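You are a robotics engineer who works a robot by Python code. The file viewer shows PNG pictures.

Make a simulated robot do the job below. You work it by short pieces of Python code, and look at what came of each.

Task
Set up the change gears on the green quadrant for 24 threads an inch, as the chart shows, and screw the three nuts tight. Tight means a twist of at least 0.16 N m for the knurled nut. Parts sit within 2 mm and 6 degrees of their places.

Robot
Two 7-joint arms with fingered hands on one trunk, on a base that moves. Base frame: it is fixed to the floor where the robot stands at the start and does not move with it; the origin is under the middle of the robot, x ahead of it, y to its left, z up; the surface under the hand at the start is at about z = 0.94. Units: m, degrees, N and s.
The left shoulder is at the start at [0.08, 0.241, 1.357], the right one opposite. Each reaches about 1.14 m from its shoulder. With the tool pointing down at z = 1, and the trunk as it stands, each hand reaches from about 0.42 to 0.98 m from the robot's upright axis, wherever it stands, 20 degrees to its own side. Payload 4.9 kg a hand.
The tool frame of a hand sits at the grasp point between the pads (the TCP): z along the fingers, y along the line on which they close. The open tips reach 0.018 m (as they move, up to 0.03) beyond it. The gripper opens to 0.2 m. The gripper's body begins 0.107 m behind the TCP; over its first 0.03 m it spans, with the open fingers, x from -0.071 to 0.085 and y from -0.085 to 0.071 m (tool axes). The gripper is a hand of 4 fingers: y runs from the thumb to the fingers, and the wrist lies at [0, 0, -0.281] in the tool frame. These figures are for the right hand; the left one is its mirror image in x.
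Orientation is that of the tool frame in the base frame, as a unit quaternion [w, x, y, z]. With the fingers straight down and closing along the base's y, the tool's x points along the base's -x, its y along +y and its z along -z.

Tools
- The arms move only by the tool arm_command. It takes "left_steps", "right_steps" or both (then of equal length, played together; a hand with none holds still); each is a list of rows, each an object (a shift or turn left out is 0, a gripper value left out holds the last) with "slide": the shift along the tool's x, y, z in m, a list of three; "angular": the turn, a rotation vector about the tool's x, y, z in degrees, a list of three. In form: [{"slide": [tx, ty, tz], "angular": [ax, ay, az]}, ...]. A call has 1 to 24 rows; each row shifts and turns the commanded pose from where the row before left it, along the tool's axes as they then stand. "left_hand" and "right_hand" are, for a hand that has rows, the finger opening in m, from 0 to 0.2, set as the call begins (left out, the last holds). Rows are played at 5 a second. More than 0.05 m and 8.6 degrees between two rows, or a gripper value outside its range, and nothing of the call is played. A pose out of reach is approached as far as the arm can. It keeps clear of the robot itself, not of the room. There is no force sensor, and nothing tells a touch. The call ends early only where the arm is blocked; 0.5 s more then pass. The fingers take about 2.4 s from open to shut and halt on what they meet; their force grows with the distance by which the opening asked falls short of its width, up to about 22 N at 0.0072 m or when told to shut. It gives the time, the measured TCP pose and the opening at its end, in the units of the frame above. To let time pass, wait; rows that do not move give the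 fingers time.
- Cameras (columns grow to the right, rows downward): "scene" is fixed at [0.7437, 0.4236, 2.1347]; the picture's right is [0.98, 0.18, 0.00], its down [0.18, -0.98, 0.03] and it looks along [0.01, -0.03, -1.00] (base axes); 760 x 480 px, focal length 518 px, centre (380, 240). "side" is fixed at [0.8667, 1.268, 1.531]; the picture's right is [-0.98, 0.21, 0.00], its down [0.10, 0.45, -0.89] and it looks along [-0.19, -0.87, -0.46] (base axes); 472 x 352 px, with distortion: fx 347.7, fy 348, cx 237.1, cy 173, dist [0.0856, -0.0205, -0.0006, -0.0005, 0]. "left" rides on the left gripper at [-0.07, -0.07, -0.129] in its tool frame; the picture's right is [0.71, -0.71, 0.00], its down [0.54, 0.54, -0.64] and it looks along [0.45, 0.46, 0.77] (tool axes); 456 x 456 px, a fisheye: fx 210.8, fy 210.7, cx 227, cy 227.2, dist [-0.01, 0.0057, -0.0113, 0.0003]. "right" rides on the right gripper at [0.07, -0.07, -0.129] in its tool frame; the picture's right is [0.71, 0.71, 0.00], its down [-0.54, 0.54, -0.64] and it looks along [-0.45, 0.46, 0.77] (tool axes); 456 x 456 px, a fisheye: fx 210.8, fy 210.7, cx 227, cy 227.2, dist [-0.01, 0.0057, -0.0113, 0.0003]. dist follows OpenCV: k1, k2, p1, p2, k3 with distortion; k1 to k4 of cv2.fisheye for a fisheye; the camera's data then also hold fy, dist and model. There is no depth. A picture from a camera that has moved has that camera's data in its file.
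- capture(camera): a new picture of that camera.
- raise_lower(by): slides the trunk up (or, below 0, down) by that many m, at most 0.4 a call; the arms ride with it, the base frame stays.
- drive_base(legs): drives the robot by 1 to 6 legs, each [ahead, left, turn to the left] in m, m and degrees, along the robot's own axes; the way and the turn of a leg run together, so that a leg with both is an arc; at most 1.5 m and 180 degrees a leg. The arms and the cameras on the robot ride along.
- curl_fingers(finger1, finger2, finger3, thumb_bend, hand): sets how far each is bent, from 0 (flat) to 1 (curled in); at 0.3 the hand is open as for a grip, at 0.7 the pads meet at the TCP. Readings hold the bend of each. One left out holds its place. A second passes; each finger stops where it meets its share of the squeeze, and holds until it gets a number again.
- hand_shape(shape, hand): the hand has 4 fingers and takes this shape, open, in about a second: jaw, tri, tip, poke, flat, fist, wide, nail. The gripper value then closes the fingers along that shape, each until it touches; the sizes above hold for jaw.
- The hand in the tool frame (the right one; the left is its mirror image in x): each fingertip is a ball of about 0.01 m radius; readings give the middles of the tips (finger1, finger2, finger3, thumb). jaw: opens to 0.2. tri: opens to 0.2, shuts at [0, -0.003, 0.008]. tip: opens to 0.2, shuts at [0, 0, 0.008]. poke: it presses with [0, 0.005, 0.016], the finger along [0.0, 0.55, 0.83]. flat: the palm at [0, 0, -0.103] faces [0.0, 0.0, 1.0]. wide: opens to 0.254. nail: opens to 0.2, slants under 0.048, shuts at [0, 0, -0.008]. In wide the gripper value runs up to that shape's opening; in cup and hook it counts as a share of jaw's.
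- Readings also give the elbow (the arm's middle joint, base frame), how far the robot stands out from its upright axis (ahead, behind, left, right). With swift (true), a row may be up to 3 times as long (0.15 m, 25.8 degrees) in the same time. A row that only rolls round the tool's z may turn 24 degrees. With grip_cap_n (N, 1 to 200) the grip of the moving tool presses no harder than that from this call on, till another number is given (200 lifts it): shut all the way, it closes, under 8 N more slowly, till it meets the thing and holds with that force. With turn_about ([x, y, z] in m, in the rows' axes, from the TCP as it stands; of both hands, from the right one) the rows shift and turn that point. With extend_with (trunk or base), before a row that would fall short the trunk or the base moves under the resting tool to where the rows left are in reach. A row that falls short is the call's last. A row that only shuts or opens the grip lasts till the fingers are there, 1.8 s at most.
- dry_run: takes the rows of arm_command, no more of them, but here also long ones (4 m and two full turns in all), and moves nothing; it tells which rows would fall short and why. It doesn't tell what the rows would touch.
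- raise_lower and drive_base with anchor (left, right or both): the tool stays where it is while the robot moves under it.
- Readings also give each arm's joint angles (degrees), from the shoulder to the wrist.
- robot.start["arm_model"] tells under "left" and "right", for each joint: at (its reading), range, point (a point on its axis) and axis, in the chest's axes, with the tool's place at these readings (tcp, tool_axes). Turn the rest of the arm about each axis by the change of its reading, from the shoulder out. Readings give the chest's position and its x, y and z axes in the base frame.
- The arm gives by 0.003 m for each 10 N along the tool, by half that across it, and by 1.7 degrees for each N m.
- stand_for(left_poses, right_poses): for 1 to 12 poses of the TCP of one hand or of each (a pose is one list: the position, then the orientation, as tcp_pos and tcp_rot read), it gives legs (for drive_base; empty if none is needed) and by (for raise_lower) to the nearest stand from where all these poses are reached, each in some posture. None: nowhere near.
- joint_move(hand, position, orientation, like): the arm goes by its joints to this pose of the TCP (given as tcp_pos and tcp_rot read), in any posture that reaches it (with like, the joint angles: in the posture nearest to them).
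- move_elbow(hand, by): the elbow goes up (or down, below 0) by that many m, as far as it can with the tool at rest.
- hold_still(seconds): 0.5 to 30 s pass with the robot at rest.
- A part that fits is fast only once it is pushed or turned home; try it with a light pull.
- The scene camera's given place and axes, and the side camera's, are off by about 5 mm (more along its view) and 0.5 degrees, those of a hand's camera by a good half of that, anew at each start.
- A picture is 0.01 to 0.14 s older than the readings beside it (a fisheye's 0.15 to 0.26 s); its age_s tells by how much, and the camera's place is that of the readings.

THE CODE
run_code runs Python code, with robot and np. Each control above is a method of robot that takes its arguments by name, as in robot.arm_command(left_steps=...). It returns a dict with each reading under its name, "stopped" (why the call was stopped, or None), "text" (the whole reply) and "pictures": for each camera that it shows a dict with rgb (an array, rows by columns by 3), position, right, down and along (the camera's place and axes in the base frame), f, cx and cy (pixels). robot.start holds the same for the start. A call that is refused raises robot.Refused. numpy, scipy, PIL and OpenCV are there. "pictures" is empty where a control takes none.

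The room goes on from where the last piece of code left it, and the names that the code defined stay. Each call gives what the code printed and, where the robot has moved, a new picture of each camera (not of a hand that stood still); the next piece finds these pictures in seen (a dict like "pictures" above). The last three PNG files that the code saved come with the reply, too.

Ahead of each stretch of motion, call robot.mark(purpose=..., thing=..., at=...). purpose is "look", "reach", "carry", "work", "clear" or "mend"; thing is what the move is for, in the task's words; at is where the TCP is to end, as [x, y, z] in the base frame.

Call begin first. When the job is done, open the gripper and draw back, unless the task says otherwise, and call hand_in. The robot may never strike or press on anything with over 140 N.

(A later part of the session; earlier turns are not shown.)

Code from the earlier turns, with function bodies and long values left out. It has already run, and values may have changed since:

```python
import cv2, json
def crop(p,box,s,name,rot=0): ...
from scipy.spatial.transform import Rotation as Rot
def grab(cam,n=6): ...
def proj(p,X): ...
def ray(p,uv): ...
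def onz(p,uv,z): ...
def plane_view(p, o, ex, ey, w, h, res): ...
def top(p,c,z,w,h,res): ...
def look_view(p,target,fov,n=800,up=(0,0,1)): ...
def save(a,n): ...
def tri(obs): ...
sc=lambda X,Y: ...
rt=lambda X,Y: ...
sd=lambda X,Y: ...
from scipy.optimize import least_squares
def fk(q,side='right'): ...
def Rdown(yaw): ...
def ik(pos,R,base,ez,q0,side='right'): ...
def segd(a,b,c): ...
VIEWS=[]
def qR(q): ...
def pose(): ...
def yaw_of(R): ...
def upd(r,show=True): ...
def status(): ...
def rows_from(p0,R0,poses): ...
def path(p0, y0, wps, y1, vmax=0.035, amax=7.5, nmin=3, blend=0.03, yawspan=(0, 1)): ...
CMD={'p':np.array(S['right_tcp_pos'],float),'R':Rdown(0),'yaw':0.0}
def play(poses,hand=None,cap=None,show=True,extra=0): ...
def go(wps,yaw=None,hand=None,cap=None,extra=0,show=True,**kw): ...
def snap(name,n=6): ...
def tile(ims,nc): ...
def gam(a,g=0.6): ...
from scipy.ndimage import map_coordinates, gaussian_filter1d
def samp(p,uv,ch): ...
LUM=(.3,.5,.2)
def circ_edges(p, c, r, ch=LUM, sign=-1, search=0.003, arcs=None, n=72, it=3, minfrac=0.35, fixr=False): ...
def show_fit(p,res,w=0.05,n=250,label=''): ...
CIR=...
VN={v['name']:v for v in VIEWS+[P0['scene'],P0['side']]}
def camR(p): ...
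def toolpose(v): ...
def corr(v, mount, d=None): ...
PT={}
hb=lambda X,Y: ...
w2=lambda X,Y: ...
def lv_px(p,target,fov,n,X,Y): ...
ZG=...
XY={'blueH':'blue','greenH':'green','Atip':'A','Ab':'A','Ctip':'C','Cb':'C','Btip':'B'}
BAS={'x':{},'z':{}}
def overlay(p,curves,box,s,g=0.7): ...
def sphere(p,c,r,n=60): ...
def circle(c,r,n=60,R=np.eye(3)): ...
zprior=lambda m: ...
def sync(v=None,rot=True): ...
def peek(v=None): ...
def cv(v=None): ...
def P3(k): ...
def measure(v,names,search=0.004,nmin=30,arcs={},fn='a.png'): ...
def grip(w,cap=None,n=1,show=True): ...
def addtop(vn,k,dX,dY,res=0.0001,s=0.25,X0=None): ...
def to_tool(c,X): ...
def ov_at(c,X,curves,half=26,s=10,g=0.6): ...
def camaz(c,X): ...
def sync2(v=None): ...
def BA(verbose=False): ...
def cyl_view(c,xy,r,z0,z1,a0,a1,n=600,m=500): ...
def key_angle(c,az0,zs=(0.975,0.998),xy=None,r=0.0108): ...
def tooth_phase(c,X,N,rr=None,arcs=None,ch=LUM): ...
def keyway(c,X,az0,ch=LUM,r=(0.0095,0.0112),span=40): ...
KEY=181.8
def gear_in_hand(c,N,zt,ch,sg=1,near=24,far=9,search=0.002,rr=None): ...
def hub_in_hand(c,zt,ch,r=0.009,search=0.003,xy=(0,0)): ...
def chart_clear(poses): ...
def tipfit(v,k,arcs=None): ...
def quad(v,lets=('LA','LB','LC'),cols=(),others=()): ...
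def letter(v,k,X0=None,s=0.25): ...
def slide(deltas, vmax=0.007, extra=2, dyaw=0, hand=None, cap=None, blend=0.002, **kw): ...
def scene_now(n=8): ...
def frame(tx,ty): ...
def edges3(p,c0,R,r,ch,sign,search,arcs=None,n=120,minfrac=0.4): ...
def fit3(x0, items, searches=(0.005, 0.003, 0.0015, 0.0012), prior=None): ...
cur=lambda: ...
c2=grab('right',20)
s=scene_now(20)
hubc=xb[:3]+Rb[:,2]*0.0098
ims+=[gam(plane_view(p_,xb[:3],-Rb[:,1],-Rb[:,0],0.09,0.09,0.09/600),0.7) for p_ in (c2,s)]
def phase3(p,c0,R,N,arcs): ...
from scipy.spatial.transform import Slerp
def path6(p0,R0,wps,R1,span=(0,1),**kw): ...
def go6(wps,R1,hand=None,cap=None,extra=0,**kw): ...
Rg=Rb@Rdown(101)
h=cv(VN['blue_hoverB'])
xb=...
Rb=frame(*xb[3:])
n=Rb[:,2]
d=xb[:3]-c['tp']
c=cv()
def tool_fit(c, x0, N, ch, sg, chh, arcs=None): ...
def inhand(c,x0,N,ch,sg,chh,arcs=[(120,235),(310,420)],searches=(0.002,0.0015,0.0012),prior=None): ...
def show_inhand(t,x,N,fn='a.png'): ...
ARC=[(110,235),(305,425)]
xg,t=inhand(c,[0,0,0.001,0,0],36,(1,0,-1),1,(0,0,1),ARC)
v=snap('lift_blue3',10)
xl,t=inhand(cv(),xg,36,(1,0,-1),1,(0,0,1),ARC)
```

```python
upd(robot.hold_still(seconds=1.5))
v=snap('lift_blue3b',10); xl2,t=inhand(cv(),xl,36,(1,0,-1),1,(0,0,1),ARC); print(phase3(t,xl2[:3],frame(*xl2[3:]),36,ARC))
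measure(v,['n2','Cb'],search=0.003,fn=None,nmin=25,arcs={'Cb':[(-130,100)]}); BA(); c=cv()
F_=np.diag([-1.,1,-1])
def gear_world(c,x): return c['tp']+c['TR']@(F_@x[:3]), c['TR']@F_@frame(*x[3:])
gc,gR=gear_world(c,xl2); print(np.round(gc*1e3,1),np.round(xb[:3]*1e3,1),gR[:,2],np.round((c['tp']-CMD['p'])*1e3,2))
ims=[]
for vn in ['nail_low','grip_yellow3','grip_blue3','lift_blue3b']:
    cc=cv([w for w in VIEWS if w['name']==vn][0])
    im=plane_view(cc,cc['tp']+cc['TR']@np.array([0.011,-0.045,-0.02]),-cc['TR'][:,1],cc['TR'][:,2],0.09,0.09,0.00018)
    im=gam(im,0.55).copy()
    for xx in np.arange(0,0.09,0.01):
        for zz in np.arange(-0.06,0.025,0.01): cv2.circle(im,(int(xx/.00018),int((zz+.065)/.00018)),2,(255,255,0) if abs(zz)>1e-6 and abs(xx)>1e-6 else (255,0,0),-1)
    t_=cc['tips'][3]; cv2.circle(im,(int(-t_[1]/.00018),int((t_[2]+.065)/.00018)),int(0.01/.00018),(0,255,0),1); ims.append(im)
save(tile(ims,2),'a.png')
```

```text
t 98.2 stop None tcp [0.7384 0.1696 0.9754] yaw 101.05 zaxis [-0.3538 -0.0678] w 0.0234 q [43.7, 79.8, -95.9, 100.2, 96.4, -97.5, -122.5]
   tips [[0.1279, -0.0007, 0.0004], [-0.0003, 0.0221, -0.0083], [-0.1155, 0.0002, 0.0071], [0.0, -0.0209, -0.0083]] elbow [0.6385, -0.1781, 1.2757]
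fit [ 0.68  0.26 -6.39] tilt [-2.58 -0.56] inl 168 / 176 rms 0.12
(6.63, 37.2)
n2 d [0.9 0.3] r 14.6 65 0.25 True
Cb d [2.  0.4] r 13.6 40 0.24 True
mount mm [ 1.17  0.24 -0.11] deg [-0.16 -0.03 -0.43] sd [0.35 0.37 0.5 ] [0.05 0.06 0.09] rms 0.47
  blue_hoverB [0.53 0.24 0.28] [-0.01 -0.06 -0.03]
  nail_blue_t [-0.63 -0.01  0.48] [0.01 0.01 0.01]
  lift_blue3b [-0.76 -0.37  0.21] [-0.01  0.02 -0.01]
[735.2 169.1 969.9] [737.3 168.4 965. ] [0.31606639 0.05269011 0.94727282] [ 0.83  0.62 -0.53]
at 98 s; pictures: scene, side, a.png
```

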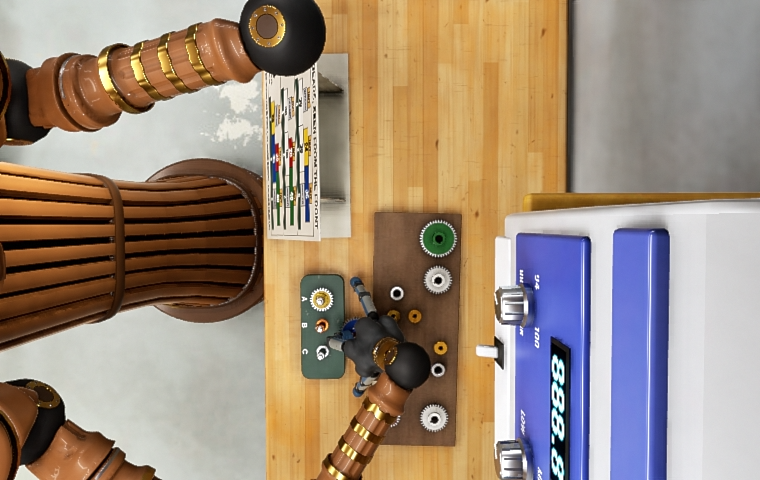

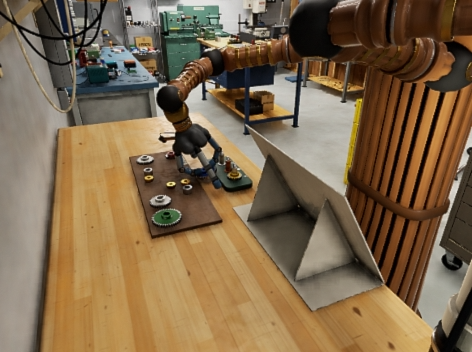

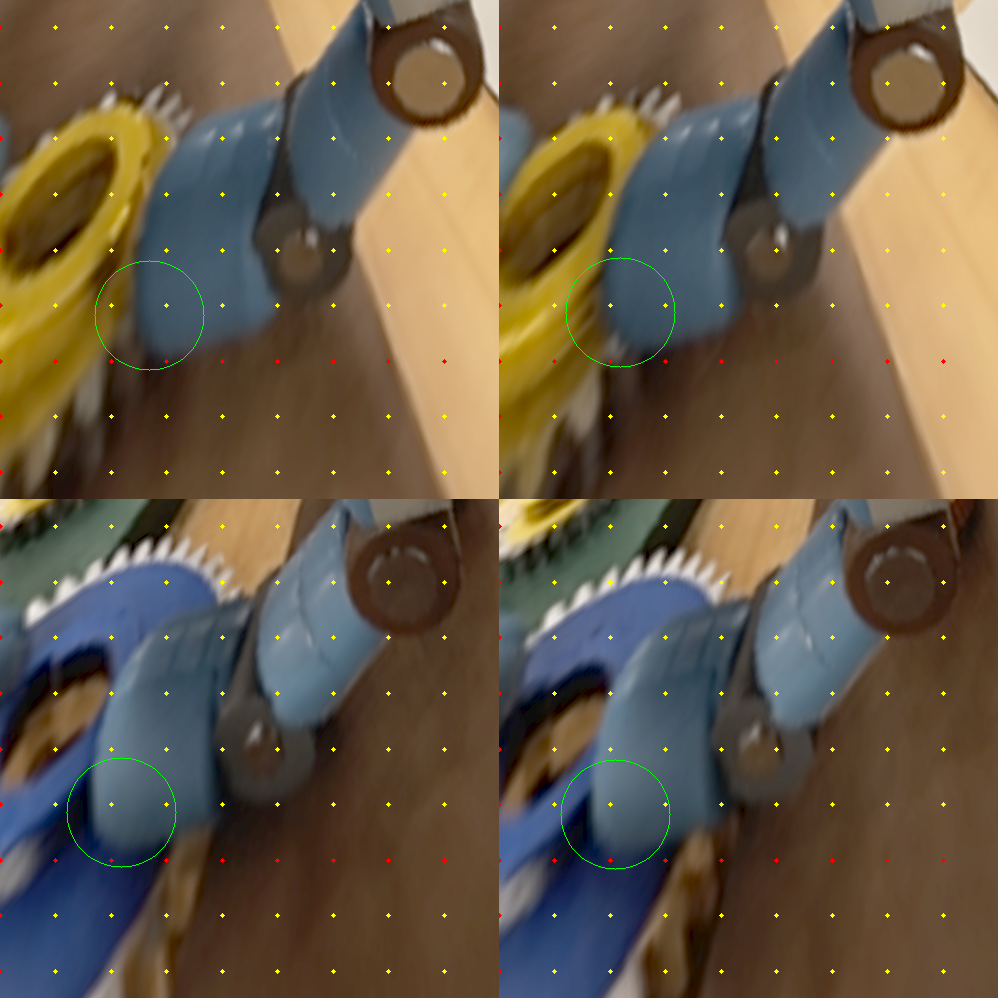

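```python
Rk=frame(*xl2[3:]); save(gam(plane_view(t,xl2[:3]+Rk[:,2]*.0098,-Rk[:,1],-Rk[:,0],0.04,0.04,0.04/500),0.5),'b.png')
def hand_for(x,kw_t,key_az,bottom):
    # hand pose that puts the gear level, keyway at key_az, bore's lower end at bottom
    Rk=frame(*x[3:]); R=Rot.from_euler('z',key_az-kw_t,degrees=True).as_matrix()@Rk.T@F_
    return np.asarray(bottom)-R@(F_@(x[:3]-Rk[:,2]*0.0101)),R
sync2(); p=CMD['p'].copy()
pt,Rt=hand_for(xl2,76.6,KEY,[*BAS['x']['B'],1.032]); print(pt,yaw_of(Rt))
robot.mark(purpose='carry',thing='blue 36 gear onto the keyed bush on B',at=[float(pt[0]),float(pt[1]),0.982])
go6([[p[0]-0.002,p[1],pt[2]+0.002],pt],Rt,extra=2,span=(0.08,0.55),vmax=0.009,amax=4,blend=0.02)
v=snap('blue_hoverB2',10); xh,t=inhand(cv(),xl2,36,(1,0,-1),1,(0,0,1),ARC); print(phase3(t,xh[:3],frame(*xh[3:]),36,ARC)); show_inhand(t,xl2,36,'a.png')
```

```text
BA pose [737.8 168.9 975.7] minus cmd [ 0.83  0.62 -0.53] rot [-0.08  0.04  0.01]
[0.65929125 0.17278407 1.04847939] 105.21256010685391
t 102.7 stop None tcp [0.6597 0.1729 1.0497] yaw 105.37 zaxis [-0.0393 -0.0153] w 0.0226 q [51.8, 84.7, -91.6, 129.6, 86.8, -92.9, -107.0]
   tips [[0.1279, -0.0007, 0.0004], [-0.0005, 0.0222, -0.0076], [-0.1155, 0.0002, 0.0071], [0.0003, -0.0203, -0.0097]] elbow [0.6111, -0.2369, 1.3208]
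   meas-cmd mm [0.41 0.12 1.22] rot [ 0.34 -0.08  0.16]
fit [ 0.81  0.37 -6.06] tilt [-3.09 -0.72] inl 129 / 157 rms 0.17
(0.06, 2.9)
at 103 s; pictures: scene, right, side, b.png, a.png
```

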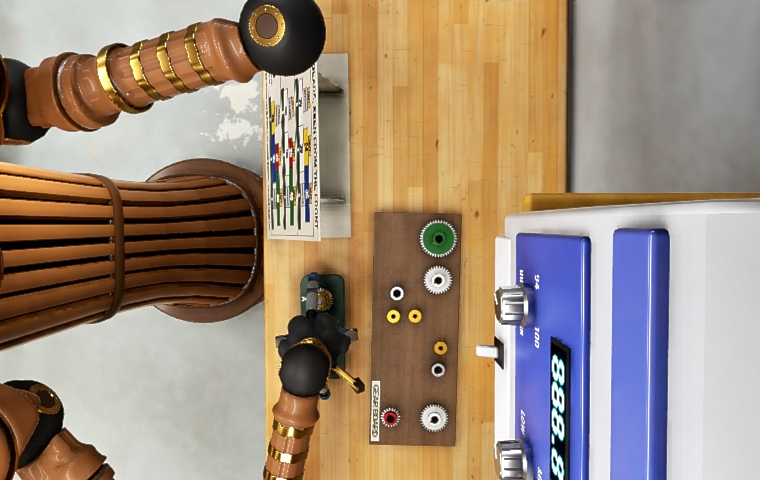

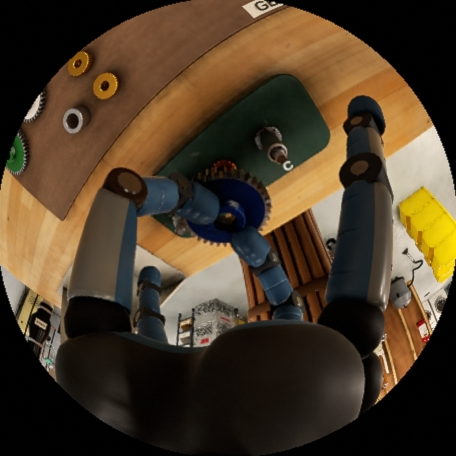

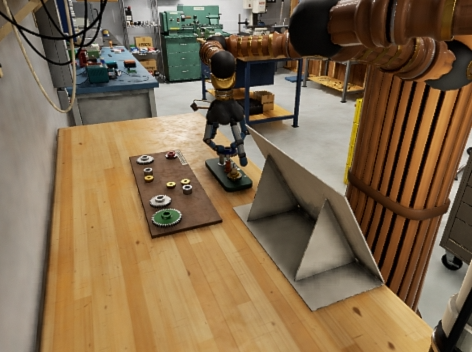

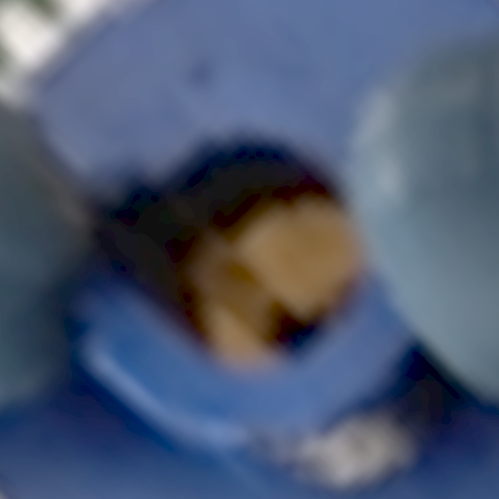

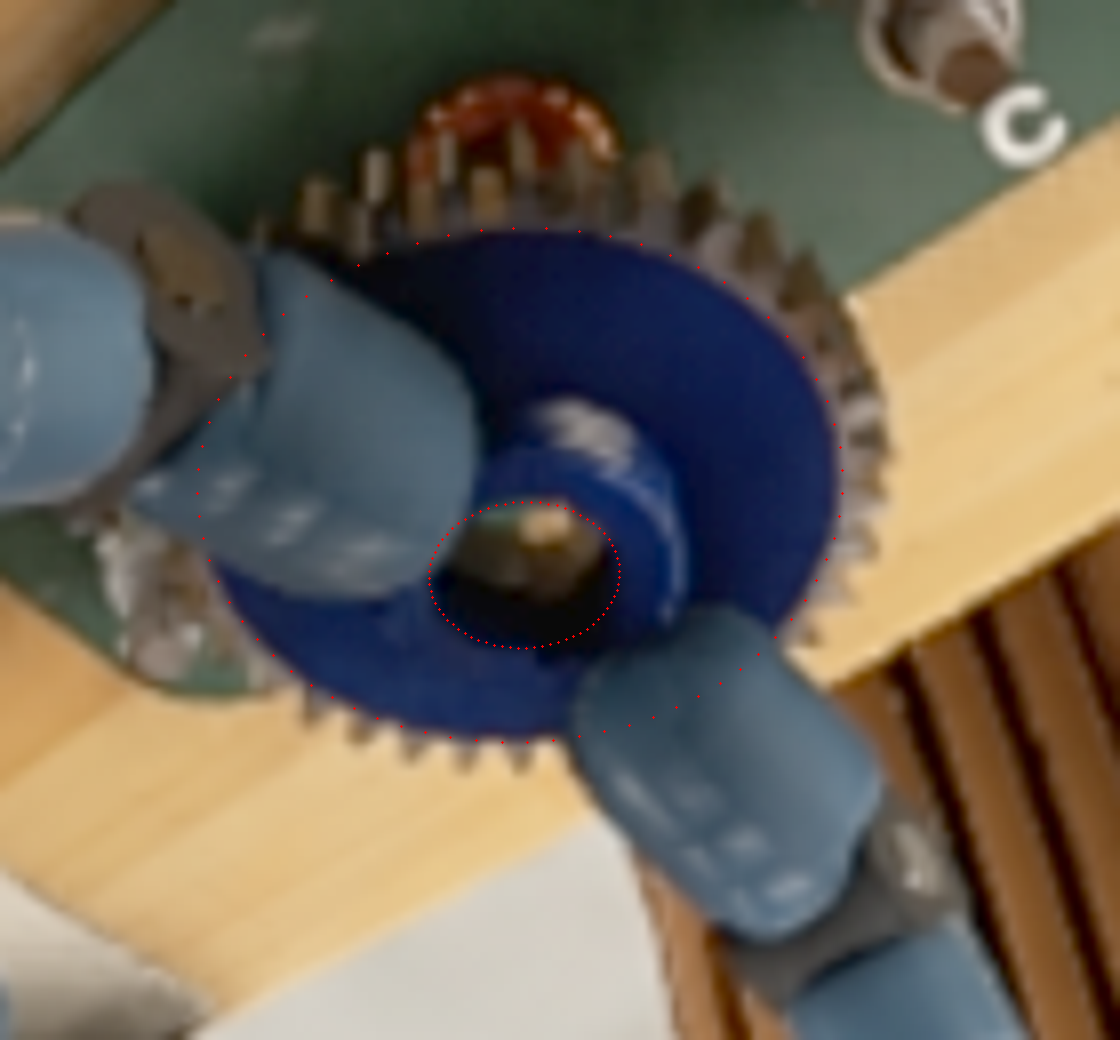

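```python
def kview(p,x,kw,dz=0.0098,w=0.036,n=450):
    R=frame(*x[3:])@Rot.from_euler('z',kw,degrees=True).as_matrix(); o_=x[:3]+R[:,2]*dz
    im=gam(plane_view(p,o_,-R[:,1],-R[:,0],w,w,w/n),0.45).copy(); k=n/w
    for y in(-.0025,.0025):
        for xx in np.arange(.009,.0121,.0005): cv2.circle(im,(int(n/2+y*k),int(n/2-xx*k)),1,(255,0,0),-1)
    for a in np.arange(0,6.28,.15): cv2.circle(im,(int(n/2+.0091*k*np.cos(a)),int(n/2+.0091*k*np.sin(a))),1,(255,0,0),-1)
    return im
VN.update({w['name']:w for w in VIEWS})
tt=lambda vn:tool_fit(cv(VN[vn]),0,0,0,0,0)
save(tile([kview(cv(VN['nail_blue_t']),xb,173.67),kview(tt('grip_blue3'),xg,72.43),kview(tt('lift_blue3b'),xl2,76.6),kview(tt('blue_hoverB2'),xl2,75.8),kview(cv(VN['nail_blue']),np.r_[0.8497,0.1356,BAS['z']['disc'],0,0],97.16),kview(cv(VN['free_blue']),np.r_[0.8497,0.1356,BAS['z']['disc'],0,0],97.16)],3),'a.png')
CIR['Bf']=(None,0.0142,(1,-.7,-.3),-1); XY['Bf']='B'; ZG['Bf']='col'
letter(v,'LC'); c=cv(v)
measure(v,['n1','n2','sp1','Cb','Bf'],search=0.0025,fn='b.png',nmin=20,arcs={'Cb':[(-130,90)],'Bf':[(-100,40)]})
BA(); c=cv(); gc,gR=gear_world(c,xl2); print(np.round((gc-gR[:,2]*.0101)*1e3,2),gR[:,2],BAS['x']['B'],np.round((c['tp']-CMD['p'])*1e3,2),yaw_of(c['TR']))
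```

```text
n1 d [-0.3 -0.5] r 14.6 71 0.25 True
n2 d [-0.5 -0.5] r 14.7 55 0.22 True
sp1 d [-0.2 -0.3] r 14.8 70 0.24 True
Cb d [-0.6 -0.7] r 14.1 27 0.24 True
Bf d [-0.8 -0.5] r 14.8 28 0.18 True
mount mm [ 1.17  0.2  -0.11] deg [-0.15 -0.04 -0.44] sd [0.34 0.36 0.5 ] [0.05 0.05 0.09] rms 0.47
  nail_blue_t [-0.67 -0.07  0.5 ] [0.01 0.01 0.01]
  lift_blue3b [-0.8  -0.42  0.24] [-0.02  0.03 -0.01]
  blue_hoverB2 [ 0.29  0.47 -0.2 ] [ 0.   -0.01 -0.  ]
[ 659.45  173.52 1033.02] [ 0.00112026 -0.0058023   0.99998254] [0.6585536  0.17317954] [0.87 0.19 1.02] 105.35140784984478
at 103 s; pictures: a.png, b.png
```

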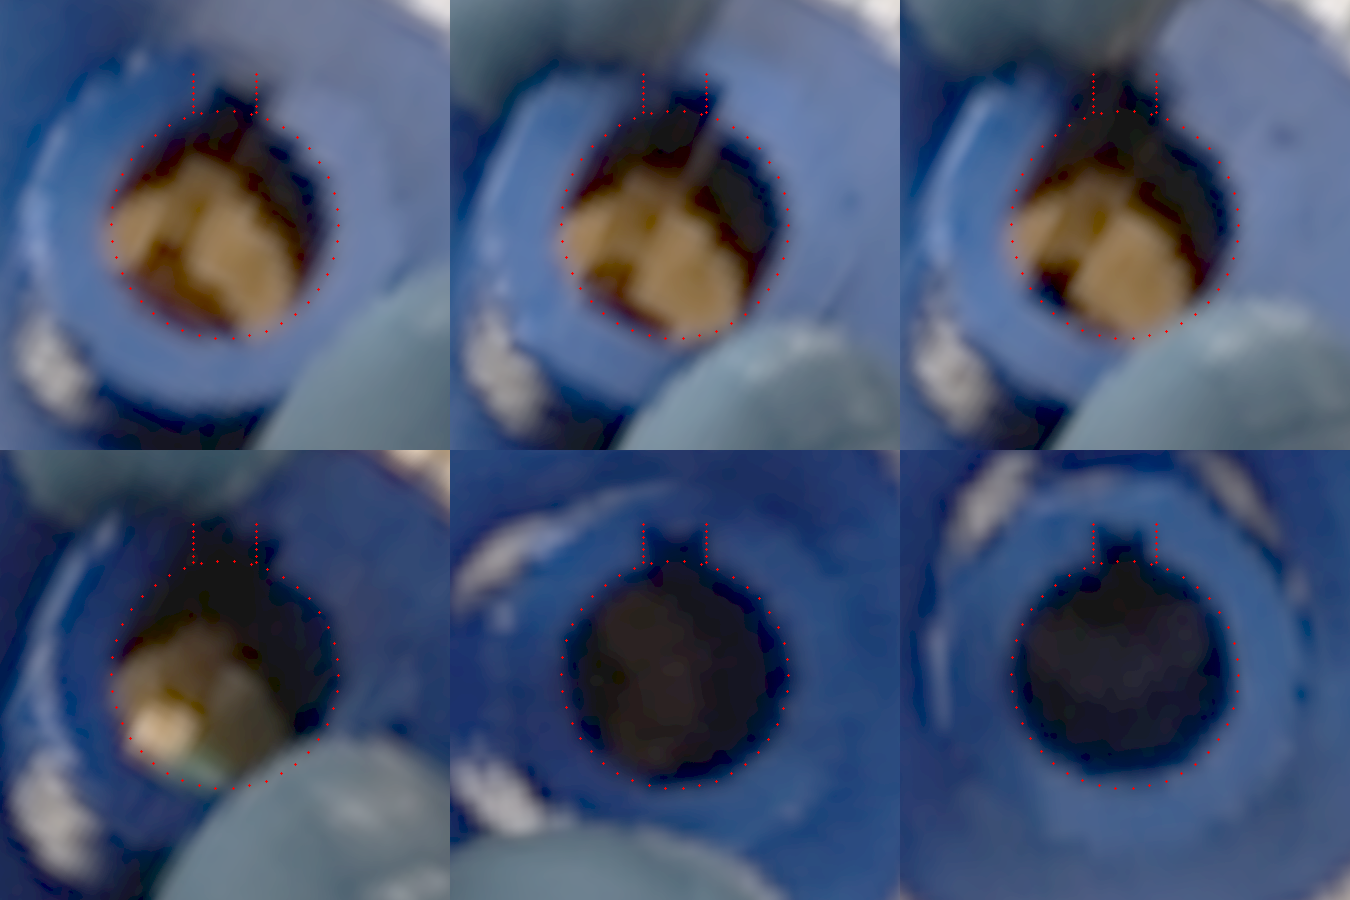

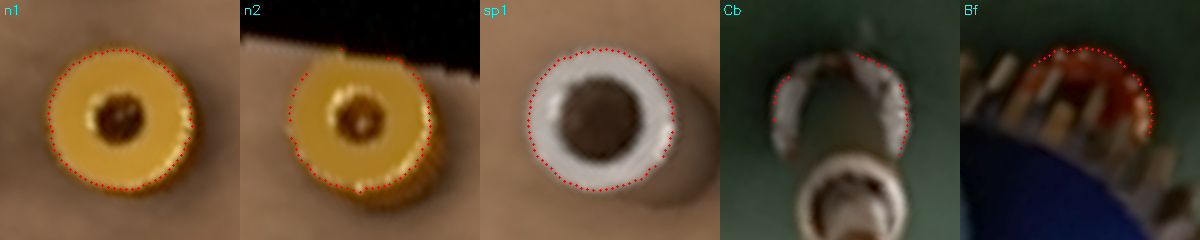

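```python
from scipy.ndimage import gaussian_filter
def kview2(p,x,kw,dz=0.0,w=0.07,n=460):
    R=frame(*x[3:])@Rot.from_euler('z',kw,degrees=True).as_matrix(); o_=x[:3]+R[:,2]*dz
    u=(np.arange(n)-n/2+.5)*w/n; X=o_+u[None,:,None]*(-R[:,1])+u[:,None,None]*(-R[:,0])
    I=np.log(np.clip(samp(p,proj(p,X),(.3,.4,.3)),1,None)); H=gaussian_filter(I,1.5)-gaussian_filter(I,12)
    im=np.clip(128+H*1500,0,255).astype(np.uint8); im=np.stack([im]*3,-1).copy()
    for a in range(0,360,30): cv2.circle(im,(int(n/2-.033/w*n*np.sin(np.radians(a))),int(n/2-.033/w*n*np.cos(np.radians(a)))),2,(255,0,0),-1)
    return im
xo=np.r_[0.8497,0.1356,BAS['z']['disc'],0,0]
save(tile([kview2(cv(VN['nail_blue_t']),xb,173.67),kview2(tt('grip_blue3'),xg,72.43),kview2(tt('lift_blue3b'),xl2,76.6),kview2(cv(VN['grip_blue2']),xo,97.16),kview2(cv(VN['nail_blue']),xo,97.16),kview2(cv(VN['free_blue']),xo,97.16)],3),'a.png')
save(tile([kview2(cv(VN['nail_blue_t']),xb,173.67,.0098,.036),kview2(tt('grip_blue3'),xg,72.43,.0098,.036),kview2(tt('lift_blue3b'),xl2,76.6,.0098,.036),kview2(cv(VN['grip_blue2']),xo,97.16,.0098,.036),kview2(cv(VN['nail_blue']),xo,97.16,.0098,.036),kview2(cv(VN['free_blue']),xo,97.16,.0098,.036)],3),'b.png')
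```

```text
at 103 s; pictures: a.png, b.png
```

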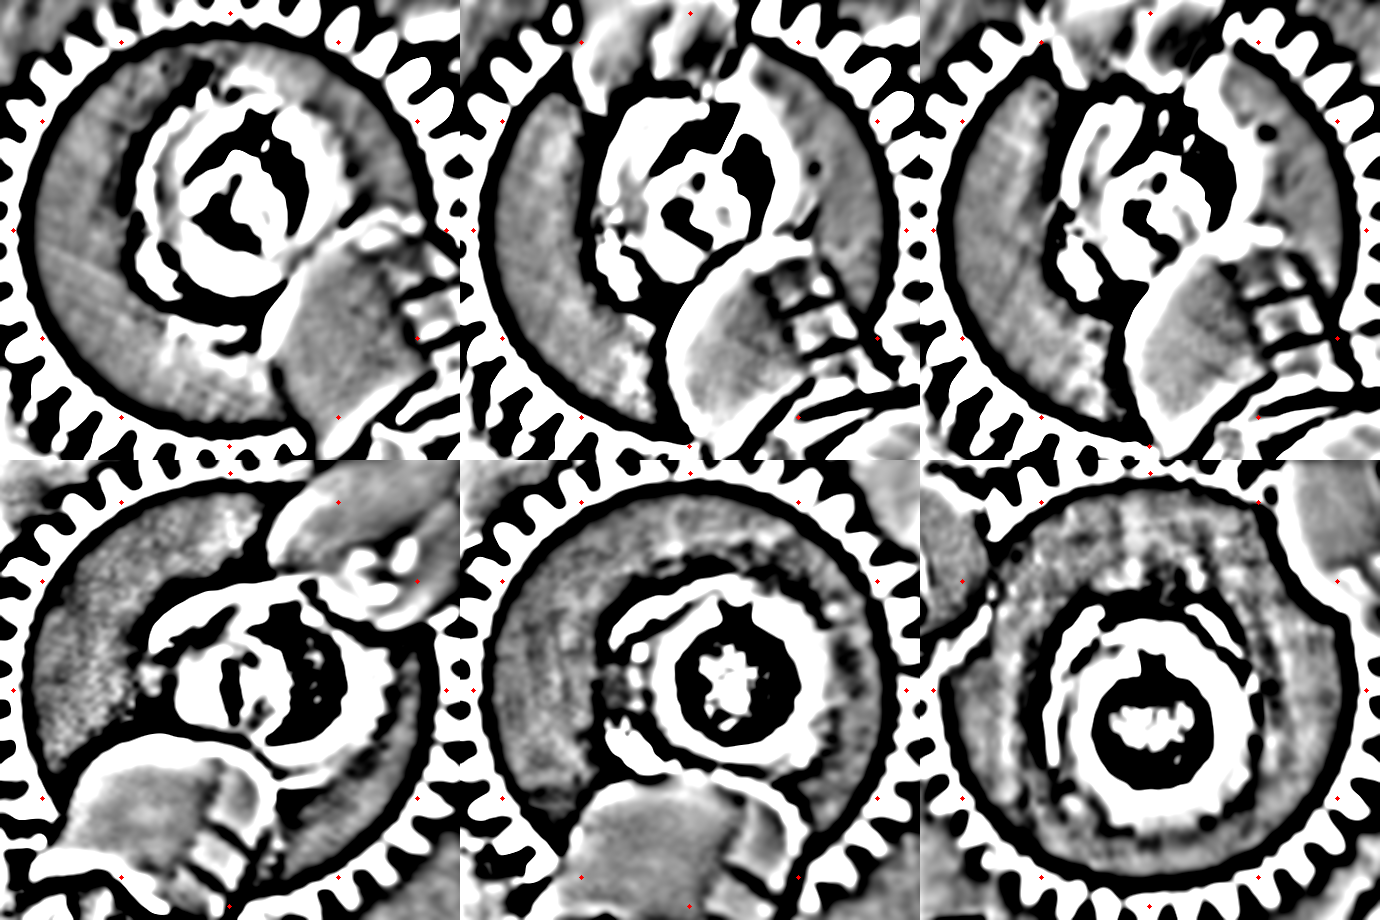

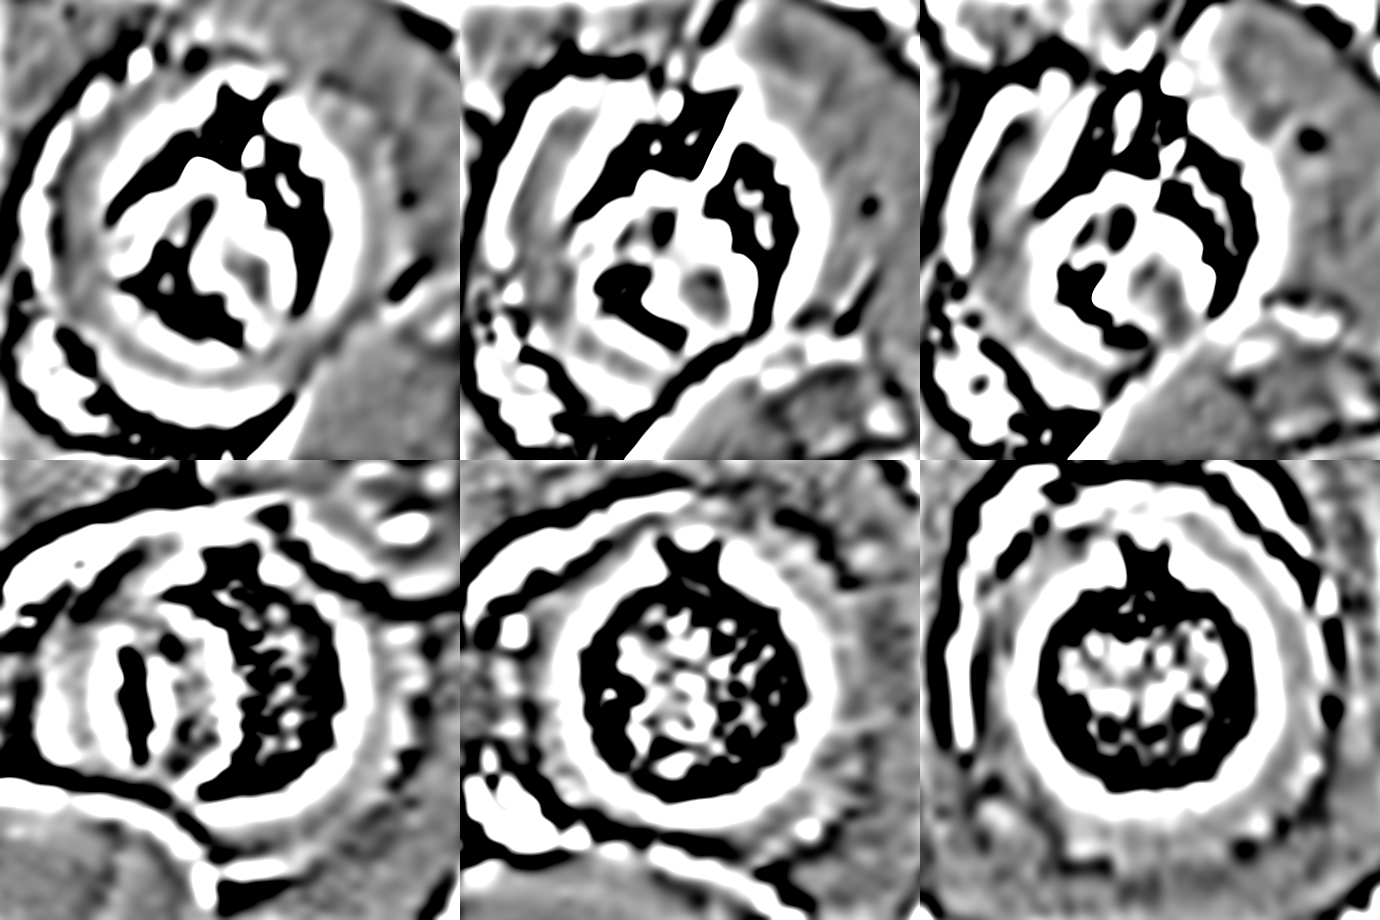

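```python
def kfit(p,x,kw,ch=(-.6,0,1),blur=0.0006,excl=(),show=None,dz=0.0098):
    n=130;w=0.028; R=frame(*x[3:])@Rot.from_euler('z',kw,degrees=True).as_matrix(); o_=x[:3]+R[:,2]*dz
    u=(np.arange(n)-n/2+.5)*w/n; gy,gx=np.meshgrid(-u,-u); X=o_+gx[...,None]*R[:,0]+gy[...,None]*R[:,1]
    I=samp(p,proj(p,X),ch); rr=np.hypot(gx,gy); az=np.degrees(np.arctan2(gy,gx))
    m=(rr<0.0132)&(rr>0.0065)
    for a,b_ in excl: m&=~(((az-a)%360)<=(b_-a))
    def model(q):
        xx=gx-q[0]*1e-3;yy=gy-q[1]*1e-3;a=np.radians(q[2]); xr=xx*np.cos(a)+yy*np.sin(a); yr=-xx*np.sin(a)+yy*np.cos(a)
        d=np.minimum(np.hypot(xx,yy)-q[3]*1e-3,np.maximum(np.maximum(np.abs(yr)-.0024,xr-.0113),-xr))
        return gaussian_filter(np.clip(.5+d/(w/n),0,1),blur/(w/n))
    def f(q):
        M=model(q)[m]; A=np.stack([M,M*gx[m]*100,M*gy[m]*100,1-M],1); co=np.linalg.lstsq(A,I[m],rcond=None)[0]; return A@co-I[m]
    best=min((least_squares(f,[0,0,a0,9.1],diff_step=None,x_scale=[.2,.2,2,.2],loss='soft_l1',f_scale=5) for a0 in(-10,0)),key=lambda o:o.cost)
    if show is not None: show.append(cv2.resize(np.stack([np.clip((I-I.min())/(np.percentile(I,97)-I.min()),0,1)*255*np.where(m,1,.5)]*3,-1).astype(np.uint8),(330,330),interpolation=cv2.INTER_CUBIC))
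    return np.round(best.x,2)
L=[]
print('nail_blue_t',kfit(cv(VN['nail_blue_t']),xb,173.67,show=L))
print('grip_blue3',kfit(tt('grip_blue3'),xg,72.43,excl=[(170,250)],show=L))
print('lift',kfit(tt('lift_blue3b'),xl2,76.6,excl=[(170,250)],show=L))
print('far hand',kfit(c2,xb,173.67,blur=0.001,show=L))
print('scene',kfit(s,xb,173.67,blur=0.0014,show=L))
for vn in['grip_blue2','nail_blue','free_blue']: print('ref',vn,kfit(cv(VN[vn]),xo,97.16,excl=[(130,210)] if vn=='grip_blue2' else (),show=L))
save(tile(L,4),'a.png')
```

```text
nail_blue_t [-0.17  0.58 -8.77  9.11]
grip_blue3 [-0.06  0.35 -2.4   9.11]
lift [0.03 0.32 0.04 9.12]
far hand [ 0.55  0.19 -8.04  9.22]
scene [ 0.84 -0.21 -3.3   8.99]
ref grip_blue2 [ 0.15  0.05 -4.7   9.2 ]
ref nail_blue [ 0.03 -0.08 -1.39  9.16]
ref free_blue [ 0.44  0.34 -0.33  9.07]
at 103 s; pictures: a.png
```

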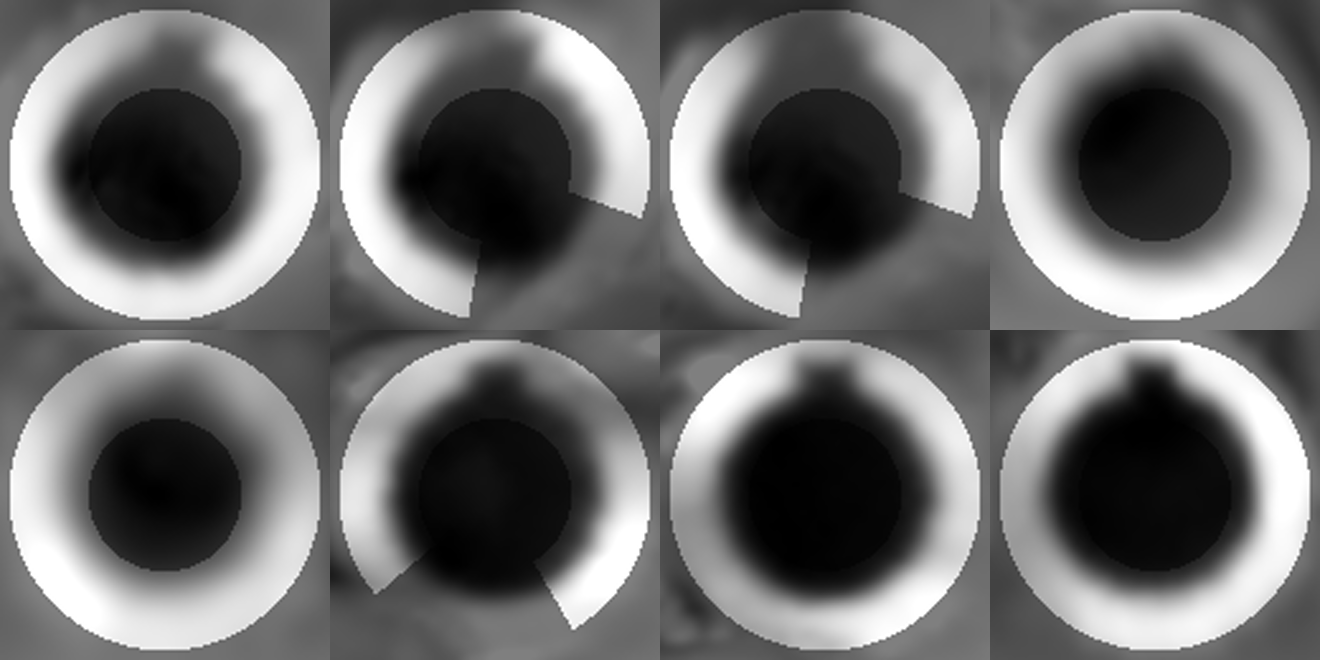

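```python
KW_T=65.8
sync2(); e=gc-gR[:,2]*.0101; dy=KEY-KW_T-yaw_of(c['TR'])
Rz=lambda a:Rot.from_euler('z',a,degrees=True).as_matrix()
def shift_for(c,e,goal,dy): return np.asarray(goal)-Rz(dy)@(e-c['tp'])-c['tp']
d=shift_for(c,e,[*BAS['x']['B'],1.010],dy); print(d,dy)
slide(d,vmax=0.006,dyaw=dy,amax=3)
v=snap('blue_aboveB',10); xh,t=inhand(cv(),xl2,36,(1,0,-1),1,(0,0,1),ARC); print(phase3(t,xh[:3],frame(*xh[3:]),36,[(110,235)]),phase3(t,xh[:3],frame(*xh[3:]),36,[(305,425)])); show_inhand(t,xl2,36,'a.png')
letter(v,'LC'); measure(v,['n1','sp1','Cb'],search=0.0025,fn=None,nmin=20,arcs={'Cb':[(-130,90)]})
BA(); c=cv(); gc,gR=gear_world(c,xl2); e=gc-gR[:,2]*.0101; print(np.round(e*1e3,2),gR[:,2],BAS['x']['B'],np.round((c['tp']-CMD['p'])*1e3,2),yaw_of(c['TR']))
```

```text
BA pose [ 660.2  173.  1049.5] minus cmd [0.87 0.19 1.02] rot [0.33 0.06 0.14]
[-0.00081056 -0.00019783 -0.0230188 ] 10.648592150155238
t 104.4 stop None tcp [0.6588 0.1721 1.0254] yaw 115.74 zaxis [-0.0344 -0.0209] w 0.0213 q [51.7, 83.5, -94.4, 129.4, 83.9, -92.0, -117.3]
   tips [[0.1279, -0.0007, 0.0004], [-0.0001, 0.0221, -0.0062], [-0.1155, 0.0002, 0.0071], [-0.0001, -0.0201, -0.0085]] elbow [0.6069, -0.2336, 1.3092]
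   meas-cmd mm [-0.55 -0.68 -1.08] rot [ 0.11 -0.23 -0.26]
fit [-0.07  0.05 -6.  ] tilt [-4.23 -0.17] inl 157 / 174 rms 0.2
(4.97, 3.3) (1.28, 4.7)
n1 d [0.6 0.5] r 14.7 66 0.23 True
sp1 d [1.  0.7] r 14.9 66 0.2 True
Cb d [-0.   0.4] r 14.4 26 0.23 True
mount mm [ 1.19  0.29 -0.11] deg [-0.15 -0.03 -0.43] sd [0.33 0.35 0.5 ] [0.05 0.05 0.09] rms 0.5
  lift_blue3b [-0.73 -0.36  0.24] [-0.02  0.02 -0.01]
  blue_hoverB2 [ 0.32  0.6  -0.08] [-0.   -0.   -0.03]
  blue_aboveB [-0.11 -0.76 -0.89] [ 0.01 -0.03  0.25]
big blue_aboveB LC [ 0.2  -0.96]
[ 658.3   171.7  1009.57] [-8.15232836e-04 -6.14012870e-03  9.99980817e-01] [0.65850571 0.17325492] [-0.31 -1.49 -0.42] 115.86695925138858
at 104 s; pictures: scene, right, side, a.png
```

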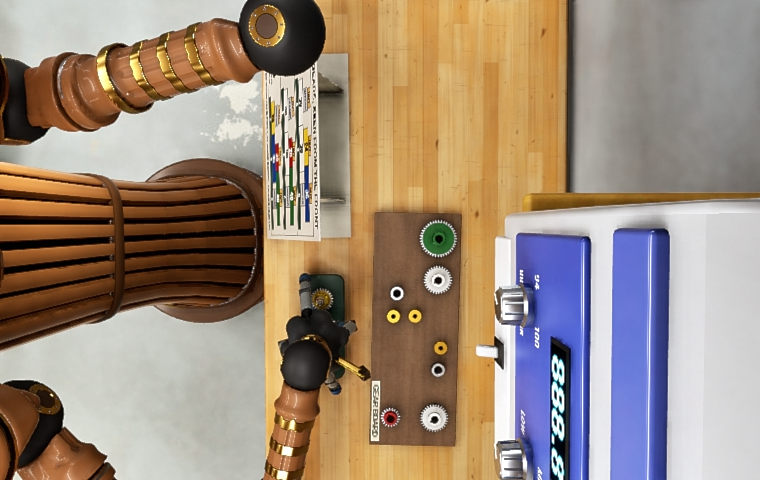

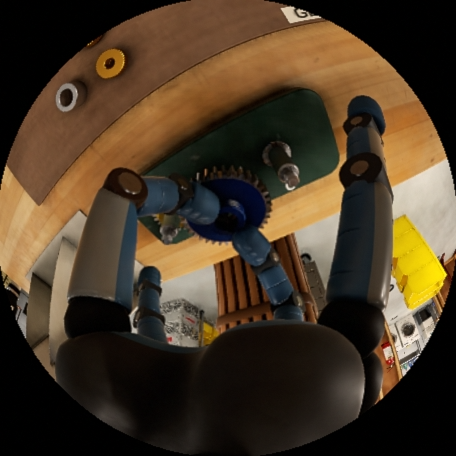

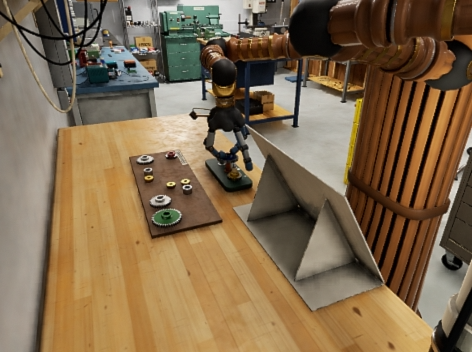

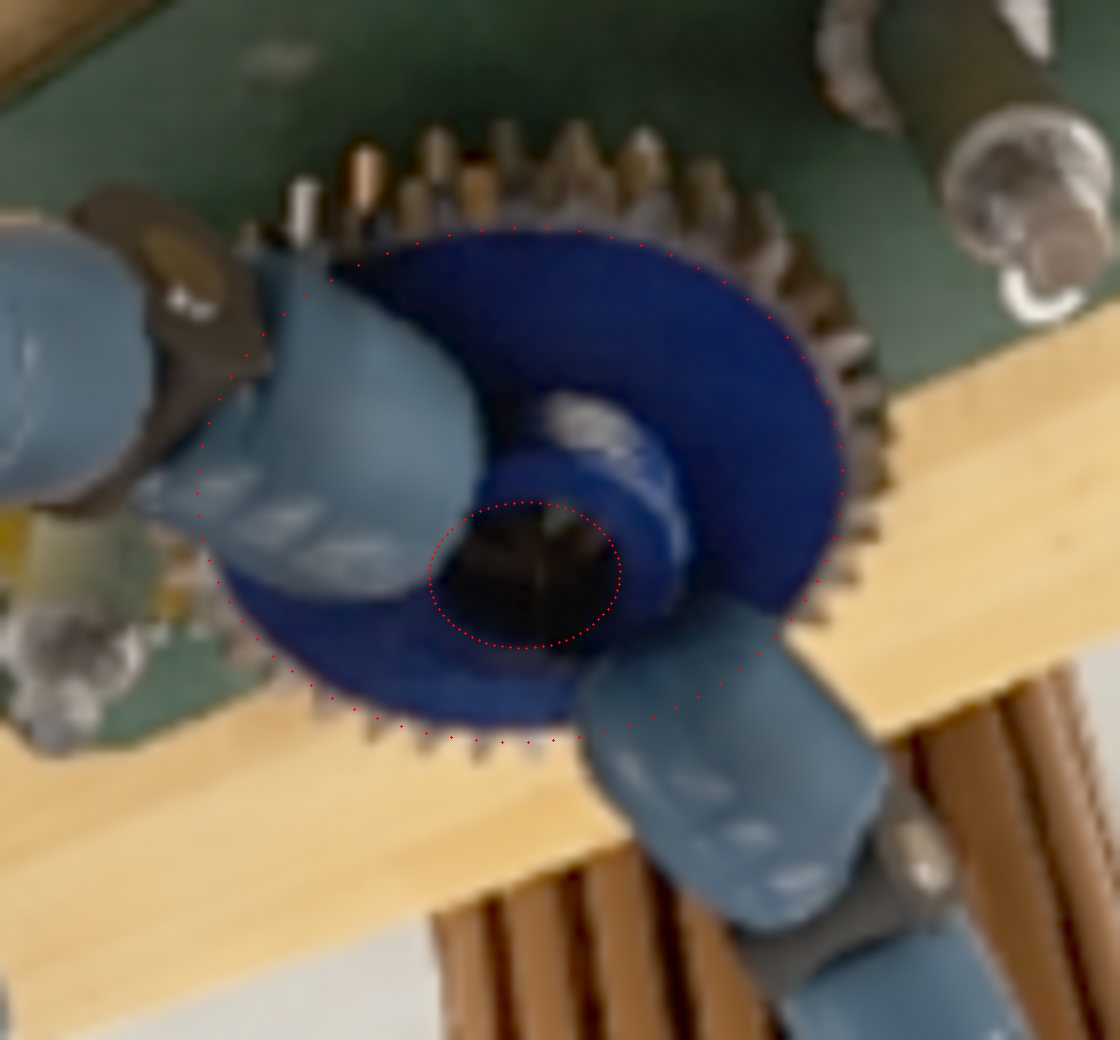

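```python
PT.pop((v['name'],'LC')); PT[v['name'],'Ctip']=(np.array([160+1062/8-.5,150+250/8-.5]),0.35); PT[v['name'],'Atip']=(np.array([160+57/8-.5,150+733/8-.5]),0.4)
BA(); c=cv(); xh,t=inhand(c,xh,36,(1,0,-1),1,(0,0,1),[(110,235),(305,425)],searches=(0.0015,0.0012))
gc,gR=gear_world(c,xh); e=gc-gR[:,2]*.0101; print(np.round(e*1e3,2),gR[:,2],BAS['x']['B'],yaw_of(c['TR'])); sync2()
xm=(xh*2+np.r_[xl2[:2],-0.0076,np.radians([-4.1,1.0])])/3
p1,R1=hand_for(xm,67.35,KEY,[*BAS['x']['B'],1.0085]); print(np.round((p1-CMD['p'])*1e3,2),np.round(np.degrees(Rot.from_matrix(R1@CMD['R'].T).as_rotvec()),2))
poses=path6(CMD['p'],CMD['R'],[p1],R1,vmax=0.003,nmin=2)+[(p1-[0,0,z],R1) for z in(0.002,0.0045,0.007,0.0095,0.012,0.0135)]
play(poses,extra=2); CMD['yaw']=yaw_of(R1)
v=snap('blue_onkey',10); xk,t=inhand(cv(),xh,36,(1,0,-1),1,(0,0,1),ARC,searches=(0.004,0.002,0.0012)); show_inhand(t,xh,36,'a.png')
measure(v,['n1','sp1','Cb'],search=0.0025,fn=None,nmin=20,arcs={'Cb':[(-130,90)]})
BA(); c=cv(); gc,gR=gear_world(c,xk); e=gc-gR[:,2]*.0101; print(np.round(e*1e3,2),gR[:,2],np.round((c['tp']-CMD['p'])*1e3,2),yaw_of(c['TR']))
```

```text
mount mm [ 1.17  0.27 -0.11] deg [-0.15 -0.04 -0.43] sd [0.33 0.35 0.5 ] [0.05 0.05 0.09] rms 0.47
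  lift_blue3b [-0.73 -0.39  0.26] [-0.02  0.03 -0.02]
  blue_hoverB2 [ 0.37  0.53 -0.19] [ 0.   -0.01 -0.01]
  blue_aboveB [-0.56 -0.4  -0.16] [-0.03  0.    0.01]
fit [-0.06  0.11 -5.99] tilt [-4.24 -0.18] inl 156 / 174 rms 0.2
[ 658.6   171.53 1010.71] [-0.02933685 -0.01194678  0.99949819] [0.65858247 0.17323199] 115.6307593167884
BA pose [ 658.6  171.6 1026.8] minus cmd [-0.76 -1.13  0.3 ] rot [-0.01 -0.14 -0.37]
[ 0.65  1.66 -1.68] [-0.29  1.81 -1.19]
t 106.5 stop None tcp [0.6587 0.1732 1.0111] yaw 114.59 zaxis [-0.0611 -0.0249] w 0.0214 q [51.1, 82.8, -95.9, 127.8, 84.0, -91.4, -117.1]
   tips [[0.1279, -0.0007, 0.0004], [-0.0001, 0.0221, -0.0062], [-0.1155, 0.0002, 0.0071], [-0.0001, -0.0201, -0.0085]] elbow [0.6132, -0.2314, 1.3036]
   meas-cmd mm [-0.55 -0.1  -0.5 ] rot [ 0.12 -0.4   0.14]
fit [ 0.65  0.42 -7.05] tilt [-3.9  -0.57] inl 148 / 172 rms 0.16
n1 d [-1.6 -0.3] r 14.5 72 0.19 True
sp1 d [-1.7 -0.5] r 14.7 69 0.23 True
Cb d [-0.6 -0.6] r 13.5 32 0.28 True
mount mm [ 1.21  0.19 -0.11] deg [-0.15 -0.04 -0.43] sd [0.32 0.34 0.5 ] [0.05 0.05 0.08] rms 0.47
  blue_hoverB2 [ 0.24  0.49 -0.21] [ 0.   -0.01  0.  ]
  blue_aboveB [-0.69 -0.45 -0.19] [-0.03  0.01  0.02]
  blue_onkey [1.17 0.31 0.45] [ 0.   -0.01 -0.09]
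[657.92 174.52 994.35] [ 0.00882774 -0.01028706  0.99990812] [-0.12  0.89 -0.15] 114.56162605407025
at 107 s; pictures: scene, right, side, a.png
```

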